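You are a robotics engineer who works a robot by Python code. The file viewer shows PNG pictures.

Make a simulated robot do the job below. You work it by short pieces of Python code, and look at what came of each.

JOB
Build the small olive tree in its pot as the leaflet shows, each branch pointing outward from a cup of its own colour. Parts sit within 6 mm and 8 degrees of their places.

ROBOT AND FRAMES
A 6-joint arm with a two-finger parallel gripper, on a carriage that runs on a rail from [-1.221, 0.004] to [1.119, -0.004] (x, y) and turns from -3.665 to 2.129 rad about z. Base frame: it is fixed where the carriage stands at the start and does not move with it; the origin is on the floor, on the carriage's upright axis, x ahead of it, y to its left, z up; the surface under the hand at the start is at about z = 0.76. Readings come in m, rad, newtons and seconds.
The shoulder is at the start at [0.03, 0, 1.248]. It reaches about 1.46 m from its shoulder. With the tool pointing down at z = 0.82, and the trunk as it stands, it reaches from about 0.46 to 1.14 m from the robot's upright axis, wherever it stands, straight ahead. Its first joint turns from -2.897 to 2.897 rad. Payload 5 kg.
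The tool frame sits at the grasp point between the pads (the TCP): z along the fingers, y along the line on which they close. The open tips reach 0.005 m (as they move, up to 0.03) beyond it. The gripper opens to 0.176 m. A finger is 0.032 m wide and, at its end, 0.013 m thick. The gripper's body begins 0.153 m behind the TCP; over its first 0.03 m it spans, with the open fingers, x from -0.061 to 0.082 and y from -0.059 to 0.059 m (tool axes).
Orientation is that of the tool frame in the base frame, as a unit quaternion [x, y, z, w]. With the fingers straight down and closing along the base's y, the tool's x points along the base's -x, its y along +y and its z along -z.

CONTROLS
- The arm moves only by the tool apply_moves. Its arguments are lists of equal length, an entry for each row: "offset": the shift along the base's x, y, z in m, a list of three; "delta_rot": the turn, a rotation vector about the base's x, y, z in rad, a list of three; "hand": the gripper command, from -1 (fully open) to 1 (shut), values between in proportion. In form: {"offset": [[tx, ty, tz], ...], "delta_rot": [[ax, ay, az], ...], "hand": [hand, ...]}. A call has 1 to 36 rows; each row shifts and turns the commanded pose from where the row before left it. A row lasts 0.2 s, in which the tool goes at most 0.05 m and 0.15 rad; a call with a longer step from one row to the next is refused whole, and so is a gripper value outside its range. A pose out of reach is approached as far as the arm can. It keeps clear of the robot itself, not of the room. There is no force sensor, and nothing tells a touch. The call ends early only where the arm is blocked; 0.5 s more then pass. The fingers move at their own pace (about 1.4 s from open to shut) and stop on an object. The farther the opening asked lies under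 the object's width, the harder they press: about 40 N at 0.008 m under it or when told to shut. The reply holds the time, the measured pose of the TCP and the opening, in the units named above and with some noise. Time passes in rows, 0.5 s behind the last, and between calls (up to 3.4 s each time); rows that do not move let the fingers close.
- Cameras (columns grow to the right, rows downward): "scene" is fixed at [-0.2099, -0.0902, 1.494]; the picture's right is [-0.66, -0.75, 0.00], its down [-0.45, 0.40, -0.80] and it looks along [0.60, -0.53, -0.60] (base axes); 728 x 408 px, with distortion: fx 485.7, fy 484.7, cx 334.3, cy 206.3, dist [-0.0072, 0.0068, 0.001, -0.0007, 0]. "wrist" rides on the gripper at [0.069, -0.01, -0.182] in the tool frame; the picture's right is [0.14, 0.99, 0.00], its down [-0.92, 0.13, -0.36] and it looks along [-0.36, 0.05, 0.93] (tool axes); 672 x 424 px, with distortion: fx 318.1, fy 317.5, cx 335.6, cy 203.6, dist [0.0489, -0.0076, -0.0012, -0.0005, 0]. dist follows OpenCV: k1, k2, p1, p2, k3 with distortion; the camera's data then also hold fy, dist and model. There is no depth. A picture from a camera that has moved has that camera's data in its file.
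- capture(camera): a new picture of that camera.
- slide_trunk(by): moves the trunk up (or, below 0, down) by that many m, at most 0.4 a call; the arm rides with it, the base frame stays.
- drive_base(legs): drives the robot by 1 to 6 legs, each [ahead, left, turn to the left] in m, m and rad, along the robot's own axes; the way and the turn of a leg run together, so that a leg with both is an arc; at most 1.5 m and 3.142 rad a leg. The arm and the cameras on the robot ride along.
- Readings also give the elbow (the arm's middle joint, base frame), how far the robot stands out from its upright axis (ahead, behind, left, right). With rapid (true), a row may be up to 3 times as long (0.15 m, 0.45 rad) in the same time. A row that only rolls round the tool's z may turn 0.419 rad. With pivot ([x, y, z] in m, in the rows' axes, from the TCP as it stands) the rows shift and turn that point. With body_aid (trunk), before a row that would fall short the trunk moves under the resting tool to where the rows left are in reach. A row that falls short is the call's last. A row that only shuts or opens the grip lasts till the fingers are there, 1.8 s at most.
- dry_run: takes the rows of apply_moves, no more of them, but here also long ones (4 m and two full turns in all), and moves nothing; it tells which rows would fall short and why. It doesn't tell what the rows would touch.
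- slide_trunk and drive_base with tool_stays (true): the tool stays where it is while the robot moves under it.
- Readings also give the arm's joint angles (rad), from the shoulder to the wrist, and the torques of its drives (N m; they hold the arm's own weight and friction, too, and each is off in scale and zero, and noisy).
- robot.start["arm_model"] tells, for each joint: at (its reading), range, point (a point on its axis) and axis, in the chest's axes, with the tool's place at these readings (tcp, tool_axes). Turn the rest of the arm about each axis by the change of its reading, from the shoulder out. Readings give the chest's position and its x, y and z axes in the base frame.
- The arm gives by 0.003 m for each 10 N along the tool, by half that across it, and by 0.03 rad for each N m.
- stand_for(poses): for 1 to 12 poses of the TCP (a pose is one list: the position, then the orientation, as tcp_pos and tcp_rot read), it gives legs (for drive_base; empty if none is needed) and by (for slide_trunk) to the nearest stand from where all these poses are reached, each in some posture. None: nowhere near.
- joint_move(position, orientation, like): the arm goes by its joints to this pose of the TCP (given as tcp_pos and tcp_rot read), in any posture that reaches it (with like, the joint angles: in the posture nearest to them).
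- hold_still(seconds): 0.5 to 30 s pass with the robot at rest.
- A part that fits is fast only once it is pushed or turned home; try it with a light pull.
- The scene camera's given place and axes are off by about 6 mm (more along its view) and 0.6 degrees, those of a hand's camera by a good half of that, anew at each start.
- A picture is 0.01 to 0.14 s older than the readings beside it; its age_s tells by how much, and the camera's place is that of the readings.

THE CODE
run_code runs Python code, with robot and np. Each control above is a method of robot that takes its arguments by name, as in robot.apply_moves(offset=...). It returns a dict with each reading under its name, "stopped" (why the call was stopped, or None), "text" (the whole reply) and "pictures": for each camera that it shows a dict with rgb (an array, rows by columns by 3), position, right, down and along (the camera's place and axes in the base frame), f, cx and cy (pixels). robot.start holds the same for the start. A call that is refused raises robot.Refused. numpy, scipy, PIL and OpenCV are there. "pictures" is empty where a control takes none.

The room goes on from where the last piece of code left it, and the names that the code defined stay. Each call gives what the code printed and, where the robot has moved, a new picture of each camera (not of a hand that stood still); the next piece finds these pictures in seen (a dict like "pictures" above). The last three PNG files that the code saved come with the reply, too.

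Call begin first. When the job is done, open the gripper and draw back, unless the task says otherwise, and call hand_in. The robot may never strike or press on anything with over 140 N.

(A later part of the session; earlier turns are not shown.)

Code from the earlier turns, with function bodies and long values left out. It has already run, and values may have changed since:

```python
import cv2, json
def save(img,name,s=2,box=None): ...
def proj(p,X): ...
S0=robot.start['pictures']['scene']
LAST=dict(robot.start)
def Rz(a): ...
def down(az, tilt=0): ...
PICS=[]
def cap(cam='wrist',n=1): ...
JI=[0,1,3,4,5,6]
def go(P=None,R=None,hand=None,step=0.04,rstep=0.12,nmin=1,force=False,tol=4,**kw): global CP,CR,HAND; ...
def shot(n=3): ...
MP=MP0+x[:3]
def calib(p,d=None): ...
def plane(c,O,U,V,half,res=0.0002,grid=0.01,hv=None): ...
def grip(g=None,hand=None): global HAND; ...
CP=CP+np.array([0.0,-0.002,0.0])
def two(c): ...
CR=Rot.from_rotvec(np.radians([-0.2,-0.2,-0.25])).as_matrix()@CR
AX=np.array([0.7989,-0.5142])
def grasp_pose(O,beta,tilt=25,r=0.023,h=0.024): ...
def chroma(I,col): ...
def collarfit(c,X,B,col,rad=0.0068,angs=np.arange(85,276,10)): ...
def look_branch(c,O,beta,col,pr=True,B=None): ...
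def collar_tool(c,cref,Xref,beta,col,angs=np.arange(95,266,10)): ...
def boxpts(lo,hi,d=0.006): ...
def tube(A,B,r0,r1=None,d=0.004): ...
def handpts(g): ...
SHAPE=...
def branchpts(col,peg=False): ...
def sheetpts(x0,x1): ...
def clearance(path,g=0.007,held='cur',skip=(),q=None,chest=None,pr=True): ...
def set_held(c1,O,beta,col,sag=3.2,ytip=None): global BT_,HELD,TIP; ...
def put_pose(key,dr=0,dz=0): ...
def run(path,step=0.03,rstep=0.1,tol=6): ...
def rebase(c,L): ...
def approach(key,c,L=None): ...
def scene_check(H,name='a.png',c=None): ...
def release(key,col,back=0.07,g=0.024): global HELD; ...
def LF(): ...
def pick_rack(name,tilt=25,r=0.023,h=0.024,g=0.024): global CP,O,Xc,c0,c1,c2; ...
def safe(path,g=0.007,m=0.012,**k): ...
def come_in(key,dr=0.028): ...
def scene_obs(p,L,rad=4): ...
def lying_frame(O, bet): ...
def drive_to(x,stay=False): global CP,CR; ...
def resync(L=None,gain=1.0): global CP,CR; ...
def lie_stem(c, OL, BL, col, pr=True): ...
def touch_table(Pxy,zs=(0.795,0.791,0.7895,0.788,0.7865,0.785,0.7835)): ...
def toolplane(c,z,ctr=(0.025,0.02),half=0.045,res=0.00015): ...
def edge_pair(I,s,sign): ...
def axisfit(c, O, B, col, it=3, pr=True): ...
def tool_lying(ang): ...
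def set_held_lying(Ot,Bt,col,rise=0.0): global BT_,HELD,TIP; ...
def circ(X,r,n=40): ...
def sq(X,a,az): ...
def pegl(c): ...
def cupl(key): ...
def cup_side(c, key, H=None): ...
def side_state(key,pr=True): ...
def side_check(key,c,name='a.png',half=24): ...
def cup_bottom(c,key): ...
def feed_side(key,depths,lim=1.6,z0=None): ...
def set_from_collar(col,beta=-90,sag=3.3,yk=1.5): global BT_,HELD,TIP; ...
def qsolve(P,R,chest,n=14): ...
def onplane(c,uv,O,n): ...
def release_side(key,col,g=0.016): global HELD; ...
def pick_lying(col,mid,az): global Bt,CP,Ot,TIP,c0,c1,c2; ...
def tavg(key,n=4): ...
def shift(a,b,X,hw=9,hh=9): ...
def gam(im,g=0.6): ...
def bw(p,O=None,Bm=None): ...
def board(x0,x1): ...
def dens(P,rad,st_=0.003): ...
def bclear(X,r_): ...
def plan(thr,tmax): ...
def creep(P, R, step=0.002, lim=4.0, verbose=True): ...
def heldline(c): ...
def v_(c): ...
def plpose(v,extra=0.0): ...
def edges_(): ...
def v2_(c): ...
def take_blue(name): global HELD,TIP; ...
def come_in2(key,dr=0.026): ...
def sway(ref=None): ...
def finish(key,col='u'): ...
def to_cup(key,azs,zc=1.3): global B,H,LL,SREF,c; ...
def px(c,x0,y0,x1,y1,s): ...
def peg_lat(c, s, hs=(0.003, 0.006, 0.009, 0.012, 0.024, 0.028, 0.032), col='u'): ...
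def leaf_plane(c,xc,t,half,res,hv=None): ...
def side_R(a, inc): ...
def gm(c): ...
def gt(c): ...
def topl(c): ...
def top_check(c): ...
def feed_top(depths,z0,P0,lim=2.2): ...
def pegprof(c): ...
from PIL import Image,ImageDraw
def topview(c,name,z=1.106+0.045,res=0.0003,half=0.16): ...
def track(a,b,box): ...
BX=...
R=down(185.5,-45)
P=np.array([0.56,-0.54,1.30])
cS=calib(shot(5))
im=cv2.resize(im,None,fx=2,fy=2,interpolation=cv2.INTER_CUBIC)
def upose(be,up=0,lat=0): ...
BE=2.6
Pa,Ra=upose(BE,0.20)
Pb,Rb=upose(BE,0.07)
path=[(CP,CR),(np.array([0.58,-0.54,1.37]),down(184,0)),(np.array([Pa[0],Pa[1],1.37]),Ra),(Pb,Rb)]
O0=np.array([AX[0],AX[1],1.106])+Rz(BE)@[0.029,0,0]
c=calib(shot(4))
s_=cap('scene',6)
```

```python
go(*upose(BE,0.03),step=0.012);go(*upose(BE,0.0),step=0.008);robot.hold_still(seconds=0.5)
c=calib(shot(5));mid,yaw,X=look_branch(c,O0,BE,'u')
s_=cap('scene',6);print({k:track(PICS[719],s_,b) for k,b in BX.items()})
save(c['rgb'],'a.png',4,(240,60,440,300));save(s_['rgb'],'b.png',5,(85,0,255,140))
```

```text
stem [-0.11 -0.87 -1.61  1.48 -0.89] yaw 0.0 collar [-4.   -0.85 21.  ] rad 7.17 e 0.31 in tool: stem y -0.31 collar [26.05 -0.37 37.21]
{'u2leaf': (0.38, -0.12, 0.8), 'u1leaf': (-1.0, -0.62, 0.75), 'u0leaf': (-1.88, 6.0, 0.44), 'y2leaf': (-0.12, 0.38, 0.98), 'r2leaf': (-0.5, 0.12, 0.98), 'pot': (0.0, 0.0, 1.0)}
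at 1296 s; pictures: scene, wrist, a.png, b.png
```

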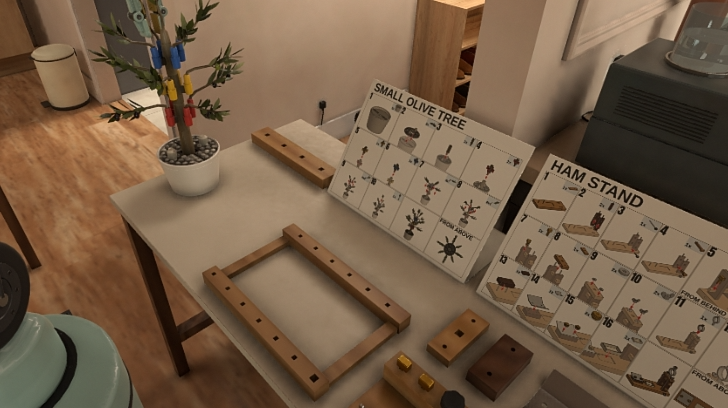

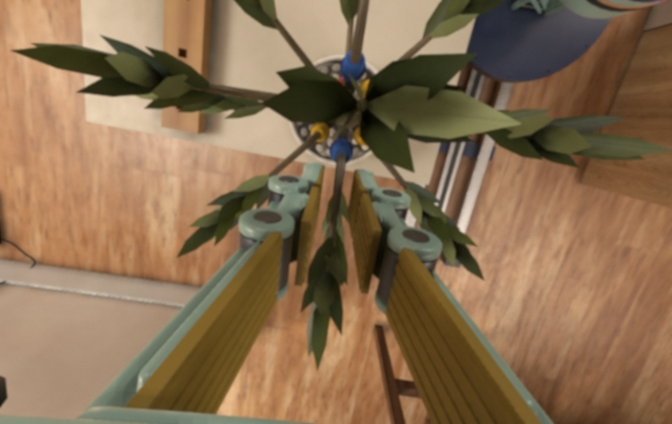

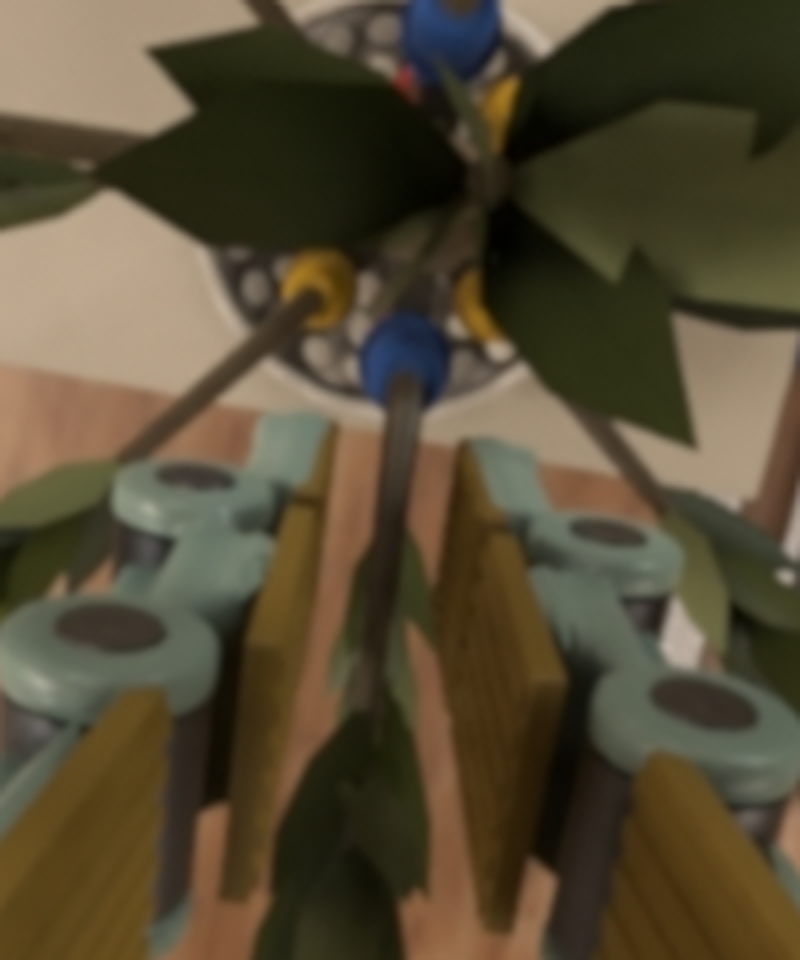

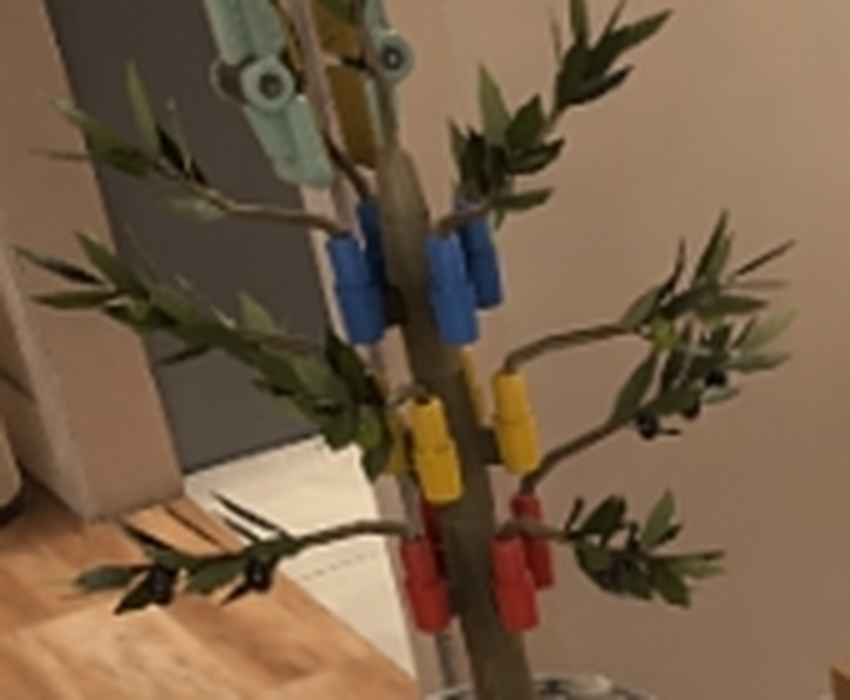

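```python
cRef=c
FE={'u1':(95.5-3,0.125,1.187,0.016),'u3':(275.5-3,0.125,1.187,0.022),'y0':(50.5,0.125,1.108,0.016),'y3':(320.5,0.125,1.108,0.02),'y1':(140.5,0.085,1.088,0.012),'y2':(230.5,0.085,1.088,0.012)}
def fshift(a,b,f):
    be,r,z,h=f;O=np.array([AX[0],AX[1],z])+Rz(be)@[r,0,0];res=0.0002;m=0.012
    A=plane(a,O,Rz(be)[:,0],Rz(be)[:,1],h,res,0).astype(np.float32);B_=plane(b,O,Rz(be)[:,0],Rz(be)[:,1],h+m,res,0).astype(np.float32)
    f_=lambda I:np.clip(I[...,0],0,110)
    rr=cv2.matchTemplate(f_(B_),f_(A),cv2.TM_CCOEFF_NORMED);_,v,_,l=cv2.minMaxLoc(rr)
    off=(B_.shape[0]-A.shape[0])/2
    return (l[0]-off)*res*1000,-(l[1]-off)*res*1000,v
def tier():
    c=calib(shot(4));o={k:fshift(cRef,c,f) for k,f in FE.items()}
    ub=np.degrees((o['u1'][1]+o['u3'][1])/2/125);yb=np.degrees((o['y0'][1]+o['y3'][1]+o['y1'][1]+o['y2'][1])/(2*125+2*85))
    print({k:tuple(round(x,2) for x in v) for k,v in o.items()},'\n blue %.2f yellow %.2f'%(ub,yb))
    s_=cap('scene',5);print(' ',{k:track(PICS[719],s_,b) for k,b in BX.items() if k!='u0leaf'},np.array(LAST['joint torques'])[JI],LAST['finger_gap'])
    return c,ub,yb
print(grip(0.012));print(grip(0.008));tier()
print(grip(0.004));robot.hold_still(seconds=0.5);c,ub,yb=tier()
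save(c['rgb'],'a.png',2)
```

```text
0.0115
0.0076
{'u1': (-2.4, -0.6, 0.98), 'u3': (-0.2, 0.4, 1.0), 'y0': (-1.4, -1.4, 0.87), 'y3': (0.2, -0.2, 0.98), 'y1': (0.4, 0.8, 0.93), 'y2': (0.0, 1.0, 1.0)} 
 blue -0.05 yellow 0.03
  {'u2leaf': (0.38, -0.12, 0.8), 'u1leaf': (-1.38, -1.38, 0.48), 'y2leaf': (-0.12, 0.38, 0.98), 'r2leaf': (-0.5, 0.25, 0.98), 'pot': (0.0, 0.0, 1.0)} [ -1.2  -46.06 -28.39  -0.2   -0.09  -0.31] 0.0076
0.006
{'u1': (-2.6, -0.6, 0.98), 'u3': (-0.2, 0.4, 1.0), 'y0': (-1.6, -1.4, 0.85), 'y3': (0.2, -0.2, 0.98), 'y1': (0.6, 1.0, 0.93), 'y2': (0.2, 1.2, 1.0)} 
 blue -0.05 yellow 0.08
  {'u2leaf': (0.38, -0.12, 0.81), 'u1leaf': (-0.88, -0.62, 0.78), 'y2leaf': (-0.12, 0.38, 0.99), 'r2leaf': (-0.5, 0.12, 0.98), 'pot': (0.0, 0.0, 1.0)} [ -1.25 -47.23 -28.38   0.01  -0.53  -0.37] 0.006
at 1298 s; pictures: scene, wrist, a.png
```

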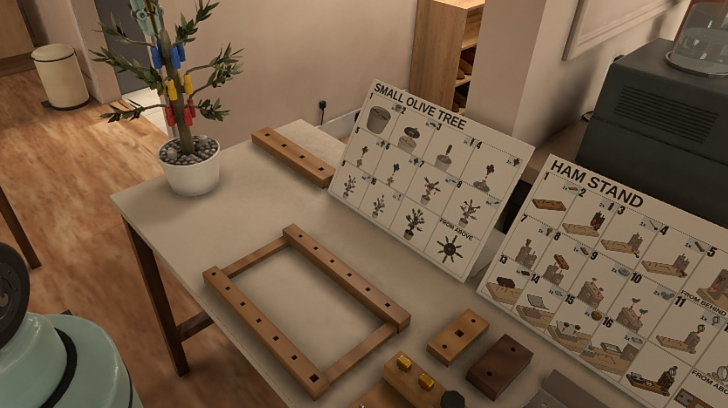

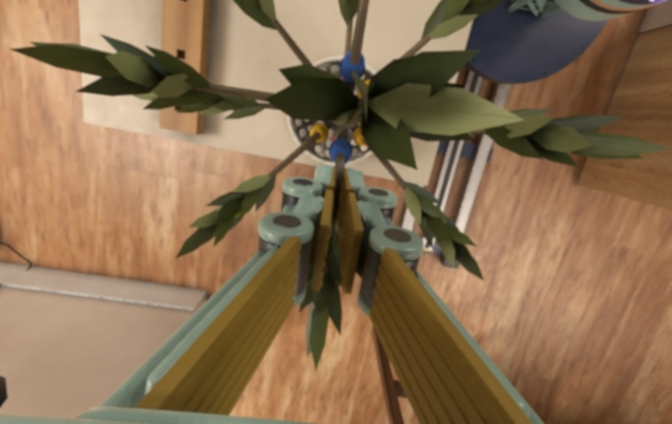

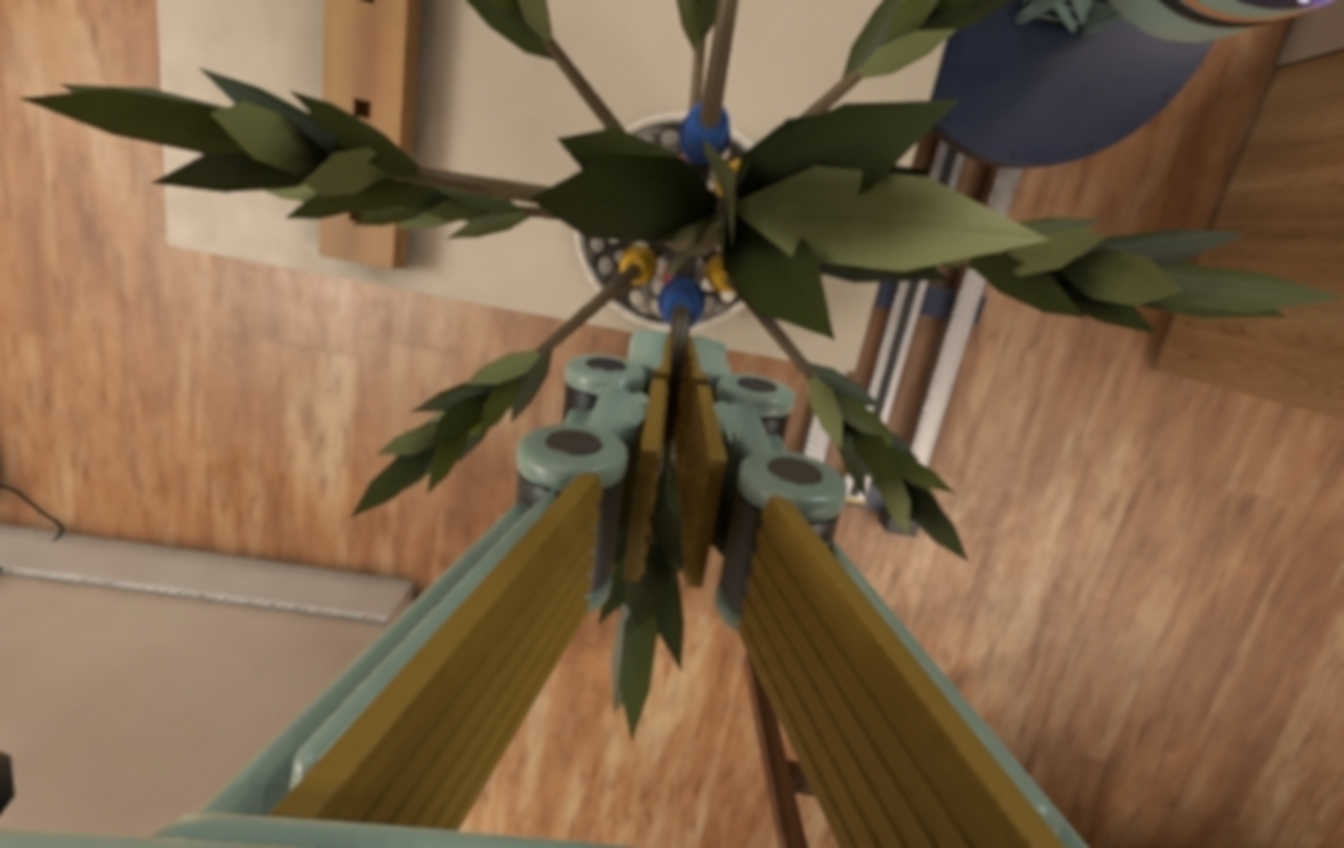

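```python
for d in (1.0,2.0):
    go(*upose(BE+d),step=0.0004,nmin=3);robot.hold_still(seconds=0.5);c,ub,yb=tier()
    if ub-yb>2.4 or abs(yb)>1: break
save(c['rgb'],'a.png',2)
```

```text
{'u1': (-2.8, -1.2, 0.97), 'u3': (0.8, 2.0, 0.99), 'y0': (-1.2, -2.4, 0.85), 'y3': (1.6, -0.2, 0.98), 'y1': (-1.2, 0.4, 0.97), 'y2': (-0.8, 2.0, 1.0)} 
 blue 0.18 yellow -0.03
  {'u2leaf': (0.38, -0.25, 0.82), 'u1leaf': (-1.0, -1.38, 0.55), 'y2leaf': (0.12, 0.38, 0.98), 'r2leaf': (-0.38, 0.12, 0.98), 'pot': (0.0, 0.0, 0.99)} [ -2.21 -45.84 -27.2   -0.03  -0.67  -0.3 ] 0.006
{'u1': (-0.8, 1.6, 0.95), 'u3': (-0.6, 4.0, 0.98), 'y0': (-0.2, -0.6, 0.86), 'y3': (0.0, 1.2, 0.98), 'y1': (1.2, -0.0, 0.94), 'y2': (-2.4, 0.6, 0.98)} 
 blue 1.28 yellow 0.16
  {'u2leaf': (-0.25, -0.12, 0.91), 'u1leaf': (-0.88, -0.88, 0.5), 'y2leaf': (-0.12, 0.25, 0.98), 'r2leaf': (-0.5, 0.12, 0.98), 'pot': (0.0, 0.0, 1.0)} [ -0.04 -47.11 -28.03  -0.25  -0.1   -0.39] 0.006
at 1301 s; pictures: scene, wrist, a.png
```

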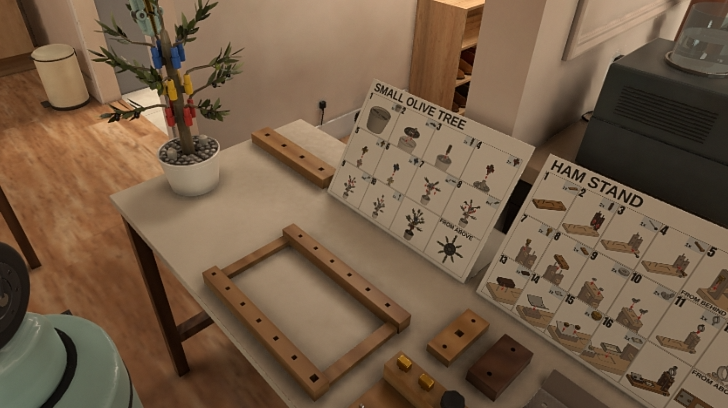

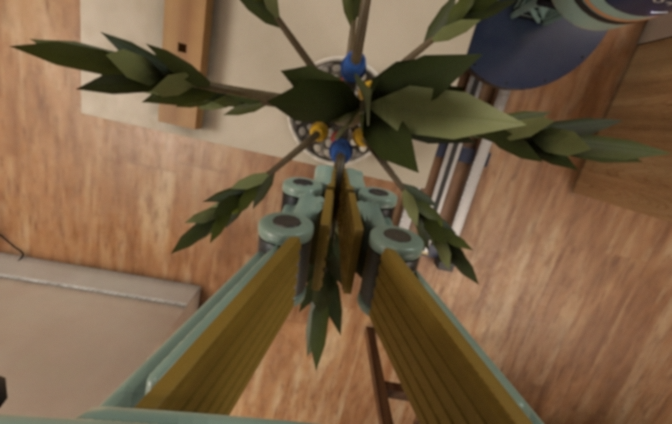

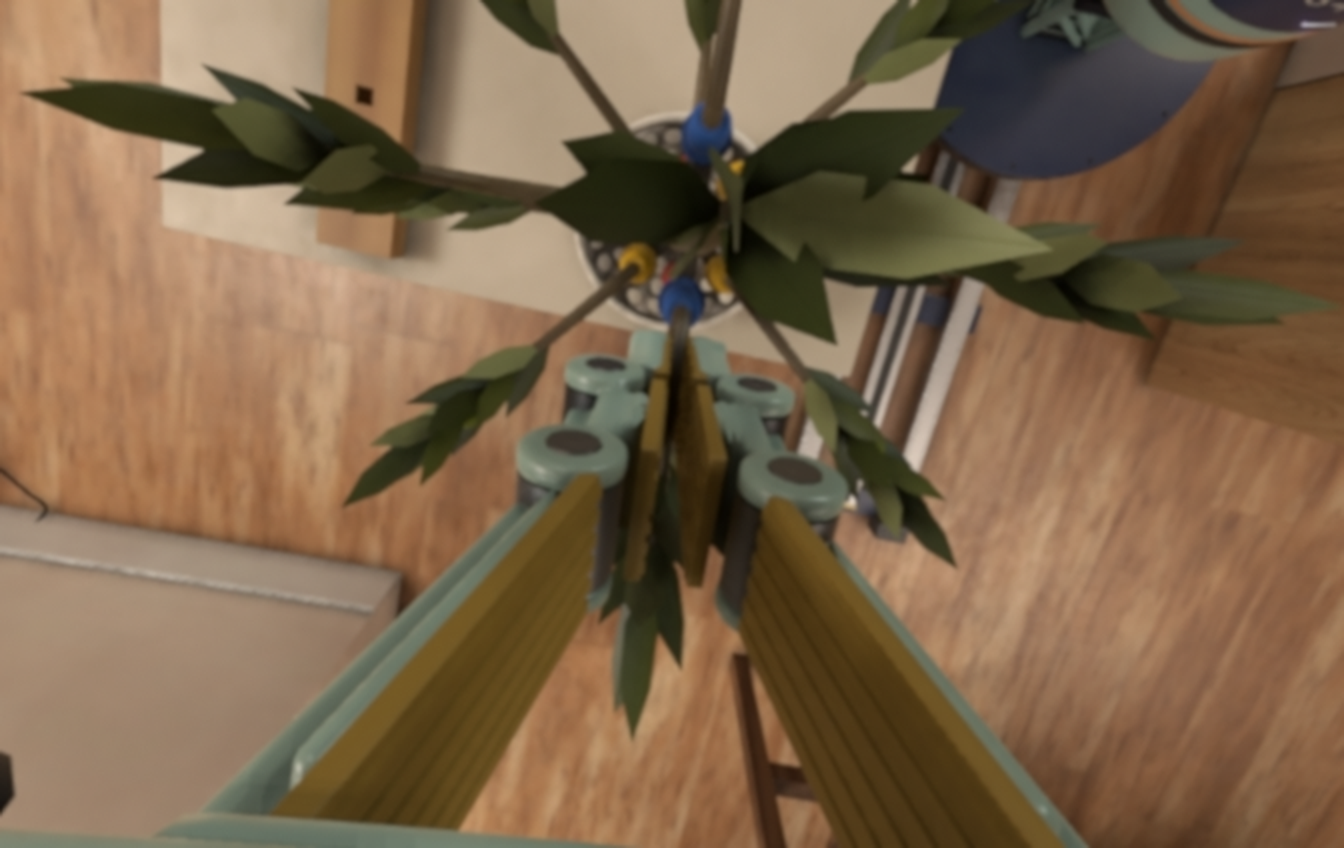

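```python
for d in (2.9,3.5,4.0):
    go(*upose(BE+d),step=0.0004,nmin=3);robot.hold_still(seconds=0.5);c,ub,yb=tier()
    if ub>2.65 or abs(yb)>1: break
print(d)
save(c['rgb'],'a.png',2)
```

```text
{'u1': (-3.0, 2.2, 0.94), 'u3': (0.4, 5.2, 0.94), 'y0': (-2.2, -1.4, 0.85), 'y3': (0.8, 0.4, 0.98), 'y1': (-0.8, 1.0, 0.97), 'y2': (-2.6, 1.6, 0.96)} 
 blue 1.70 yellow 0.22
  {'u2leaf': (0.0, -0.25, 0.94), 'u1leaf': (-0.5, -1.0, 0.57), 'y2leaf': (0.0, 0.25, 0.99), 'r2leaf': (-0.38, 0.12, 0.98), 'pot': (0.0, 0.0, 1.0)} [ -2.44 -46.83 -28.28   0.06  -0.48  -0.26] 0.006
{'u1': (-2.6, 2.2, 0.93), 'u3': (-0.4, 6.4, 0.91), 'y0': (-2.0, -1.4, 0.86), 'y3': (0.6, 1.2, 0.98), 'y1': (-1.8, -0.0, 1.0), 'y2': (-3.8, 1.4, 0.94)} 
 blue 1.97 yellow 0.16
  {'u2leaf': (-0.38, -0.5, 0.94), 'u1leaf': (-0.75, -0.88, 0.56), 'y2leaf': (-0.25, -0.12, 0.99), 'r2leaf': (-0.5, -0.12, 0.98), 'pot': (0.0, 0.0, 1.0)} [ -1.   -47.52 -28.55   0.06  -0.01  -0.17] 0.006
{'u1': (-2.0, 5.0, 0.91), 'u3': (0.2, 7.2, 0.92), 'y0': (-2.2, -0.6, 0.87), 'y3': (0.6, 0.8, 0.98), 'y1': (0.6, 1.4, 0.95), 'y2': (-3.4, 1.0, 0.93)} 
 blue 2.80 yellow 0.35
  {'u2leaf': (0.12, -0.38, 0.98), 'u1leaf': (-0.12, -0.38, 0.58), 'y2leaf': (-0.12, 0.12, 0.99), 'r2leaf': (-0.25, 0.0, 0.99), 'pot': (0.0, 0.0, 1.0)} [ -1.22 -45.47 -28.24   0.02  -0.23  -0.07] 0.006
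4.0
at 1304 s; pictures: scene, wrist, a.png
```

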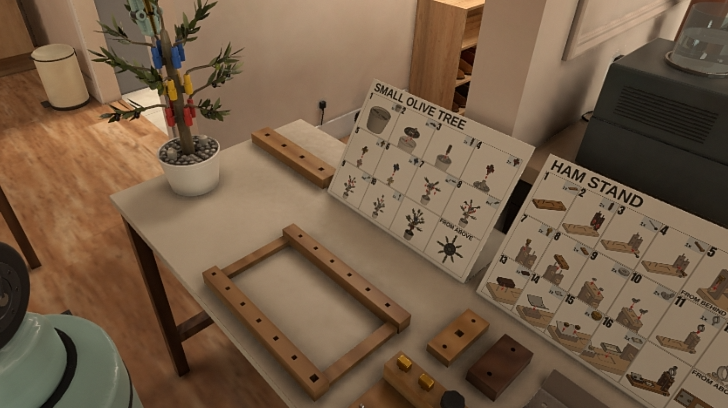

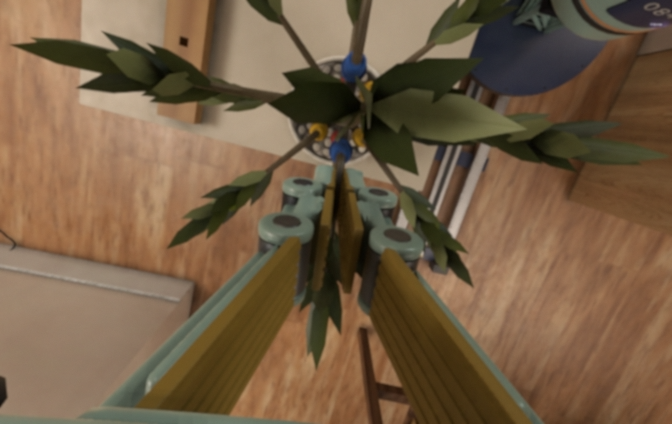

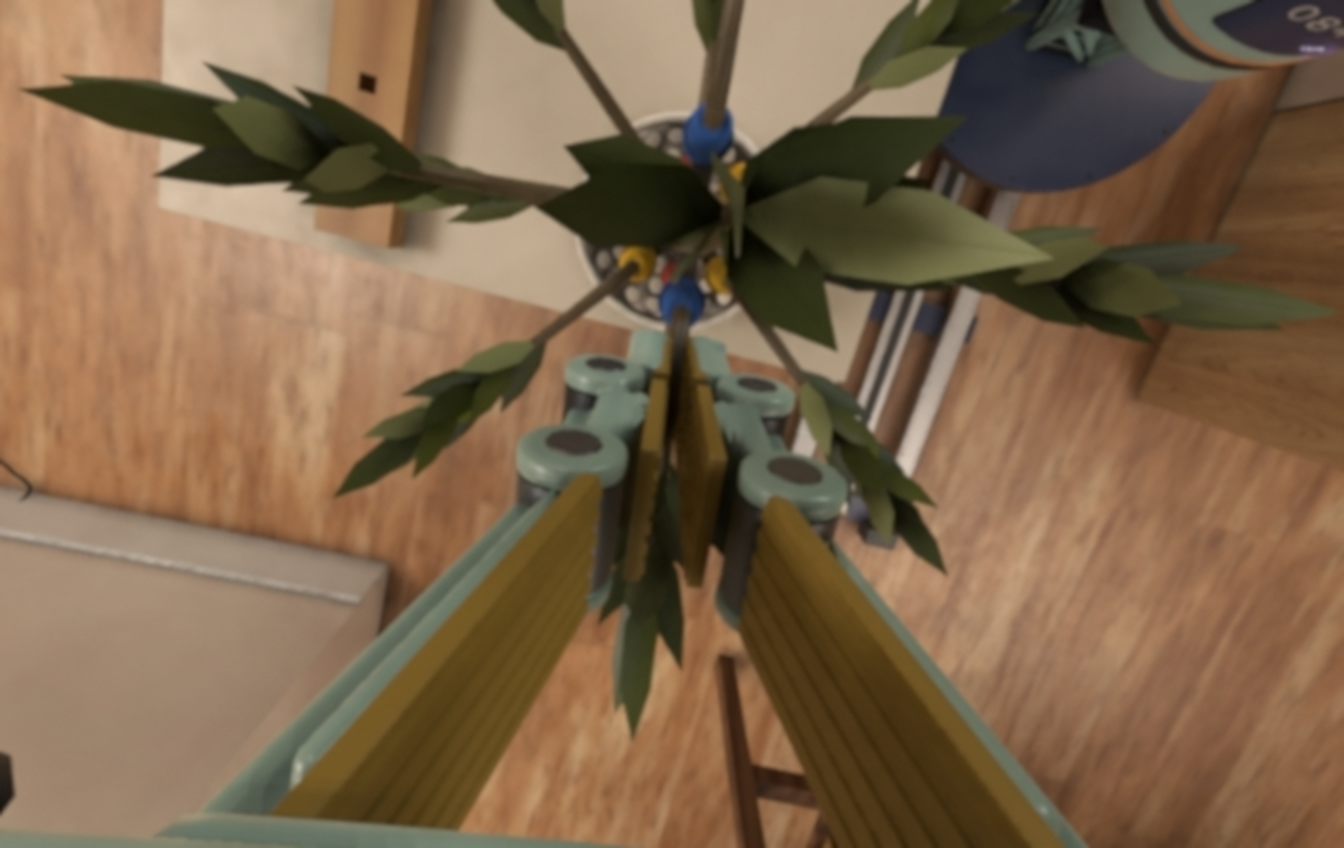

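```python
print(grip(0.02));robot.hold_still(seconds=0.5);c,ub,yb=tier()
go(*upose(BE+3.5,0.02),step=0.006);go(*upose(BE+3.5,0.07),step=0.012);go(*upose(BE+3.5,0.20),step=0.025)
print(grip(hand=-1))
R=down(140,8);P=np.array([AX[0],AX[1],1.535])-R@MP
path=[(CP,CR),(P,R)];safe(path,0.176);run(path);robot.hold_still(seconds=1)
cF=calib(shot(6));topview(cF,'a.png')
s_=cap('scene',6);print({k:track(PICS[719],s_,b) for k,b in BX.items()})
save(s_['rgb'],'b.png',5,(85,0,255,200))
```

```text
0.02
{'u1': (-2.0, 5.8, 0.9), 'u3': (0.2, 6.6, 0.91), 'y0': (-2.6, 0.4, 0.75), 'y3': (0.6, 0.8, 0.98), 'y1': (4.0, 2.6, 0.81), 'y2': (-3.4, 1.0, 0.93)} 
 blue 2.84 yellow 0.65
  {'u2leaf': (0.38, -0.12, 0.99), 'u1leaf': (0.12, -0.12, 0.88), 'y2leaf': (0.0, 0.12, 0.99), 'r2leaf': (-0.25, 0.12, 0.99), 'pot': (0.0, 0.0, 1.0)} [ -1.84 -47.37 -28.9   -0.02  -0.03  -0.24] 0.02
0.1758
clear: {} min|q6| 1.64 q end [ 0.86  0.36  0.    1.23 -0.02  1.69 -0.17]
{'u2leaf': (0.38, -0.12, 0.99), 'u1leaf': (-0.12, -0.38, 0.59), 'u0leaf': (0.12, -0.12, 0.85), 'y2leaf': (0.0, 0.12, 0.99), 'r2leaf': (-0.25, 0.12, 0.99), 'pot': (0.0, 0.0, 1.0)}
at 1315 s; pictures: scene, wrist, a.png, b.png
```

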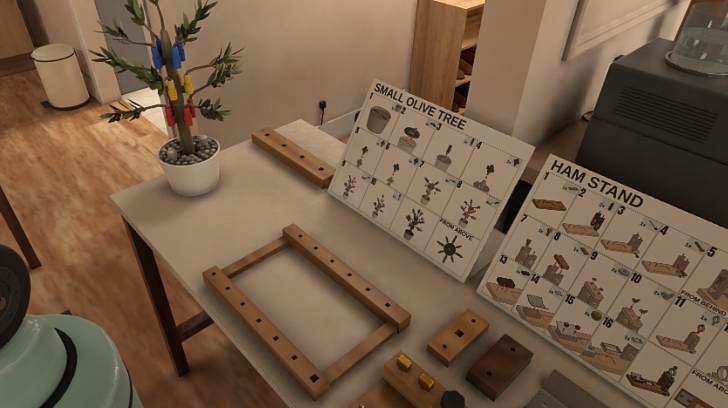

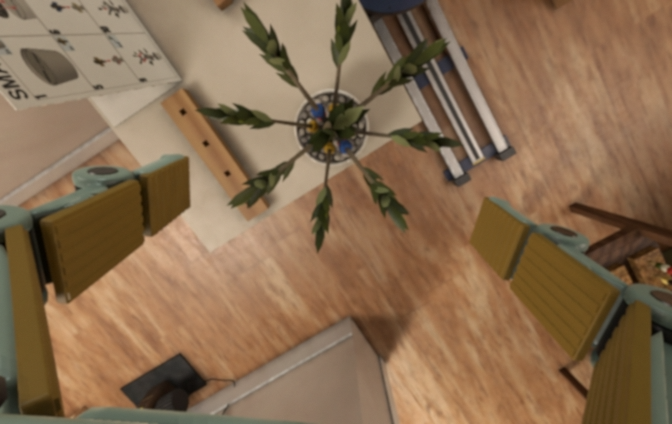

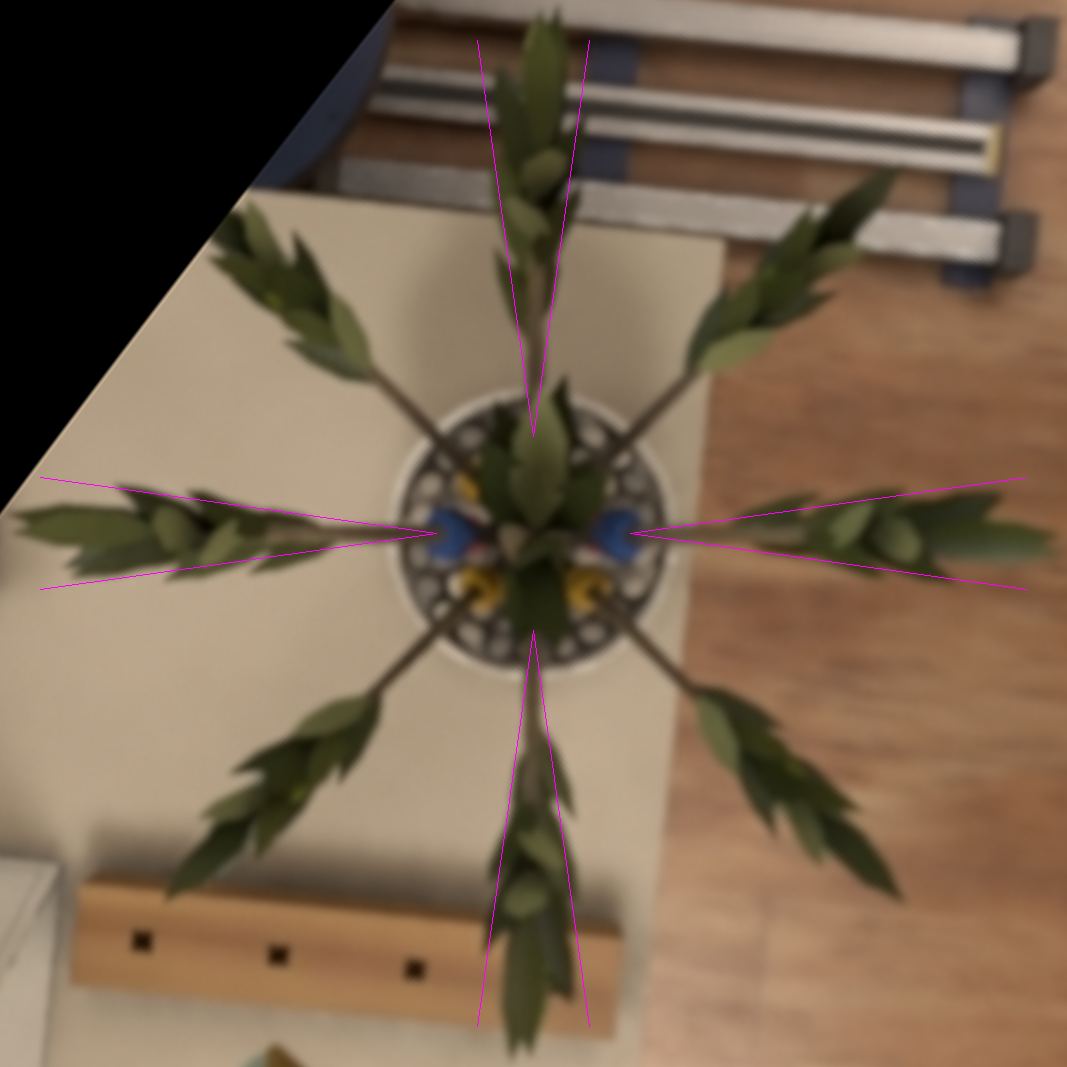

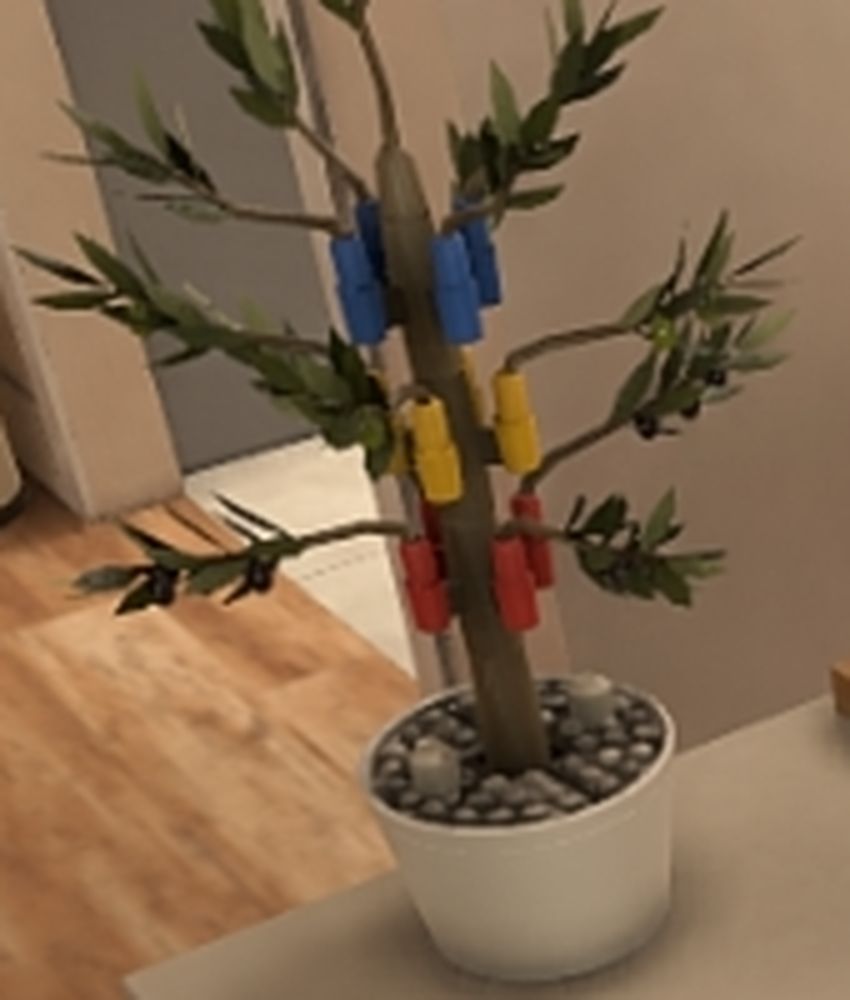

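```python
path=[(CP,CR),(CP+[0,0,0.04],CR),(np.array([0.58,-0.54,1.39]),down(185.5,-10)),(np.array([0.50,-0.55,1.28]),down(185.5,-40))]
safe(path,0.176);run(path);robot.hold_still(seconds=4)
cE=calib(shot(5));s2_=cap('scene',6)
print({k:track(s_,s2_,b) for k,b in BX.items()},LAST['finger_gap'])
save(np.ascontiguousarray(cE['rgb'][::-1,::-1]),'a.png',3,(200,130,470,424))
Image.fromarray(np.vstack([S0['rgb'],s2_['rgb']])).save('b.png')
```

```text
clear: {} min|q6| 1.40 q end [ 1.75  0.14  0.    1.86  0.68  1.42 -2.05]
{'u2leaf': (0.0, 0.0, 0.99), 'u1leaf': (0.25, 0.25, 0.82), 'u0leaf': (-0.12, 0.0, 0.84), 'y2leaf': (0.0, 0.0, 1.0), 'r2leaf': (0.0, 0.0, 1.0), 'pot': (0.0, 0.0, 1.0)} 0.1758
at 1323 s; pictures: scene, wrist, a.png, b.png
```

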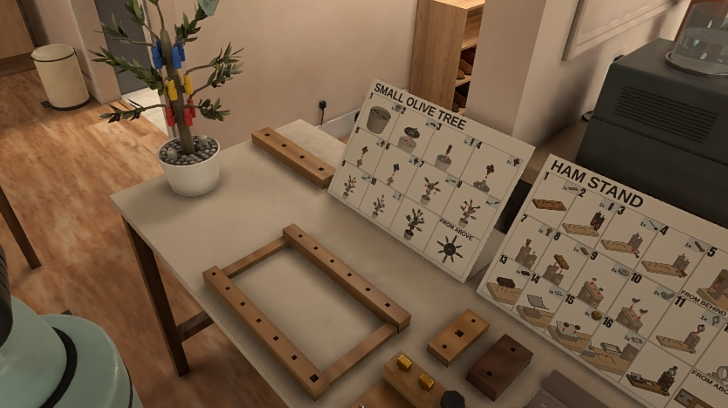

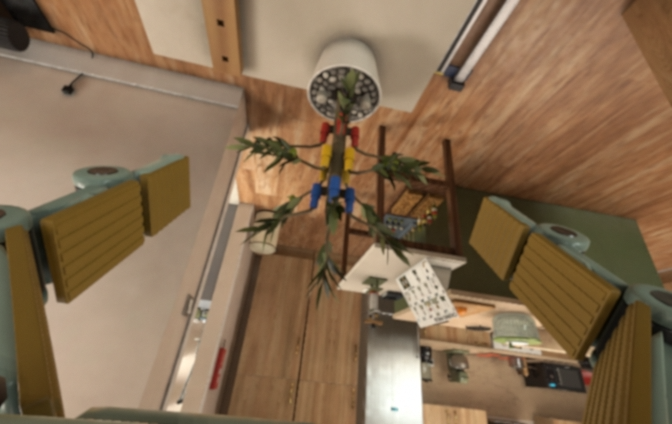

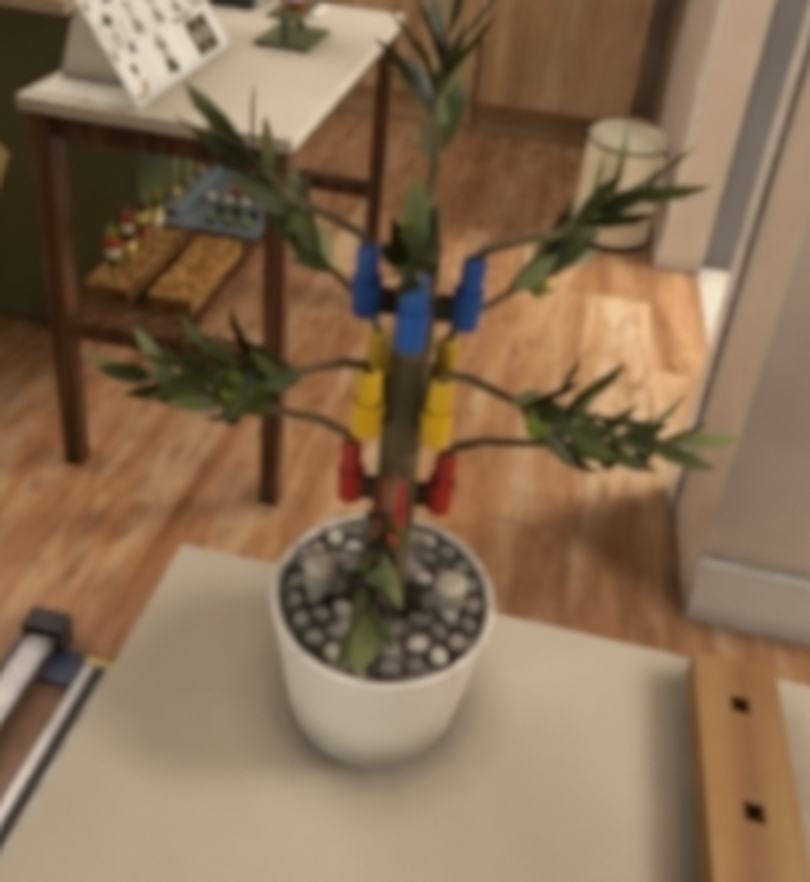

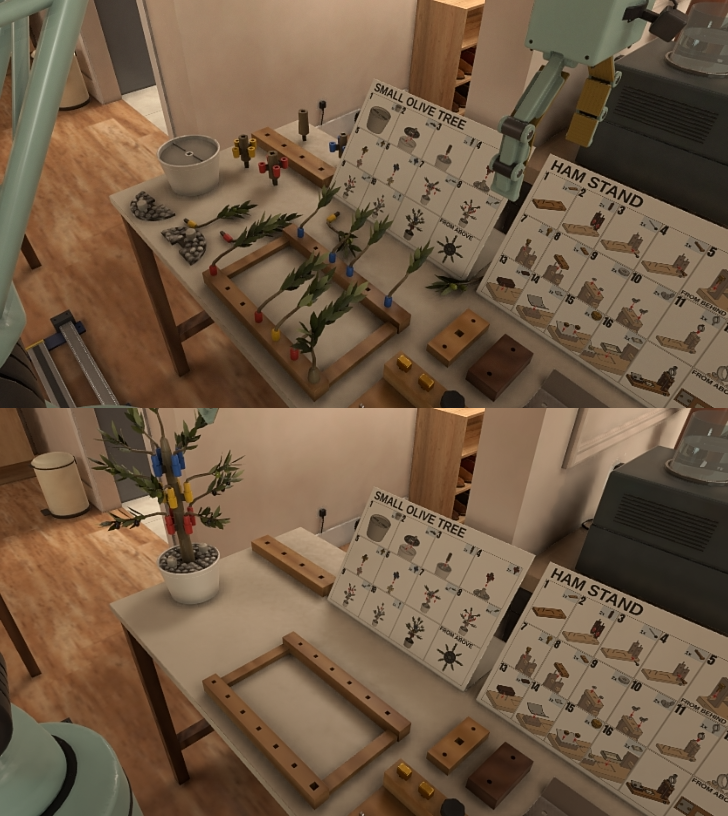

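Request:
hand_in()

```text
Handed in.
```

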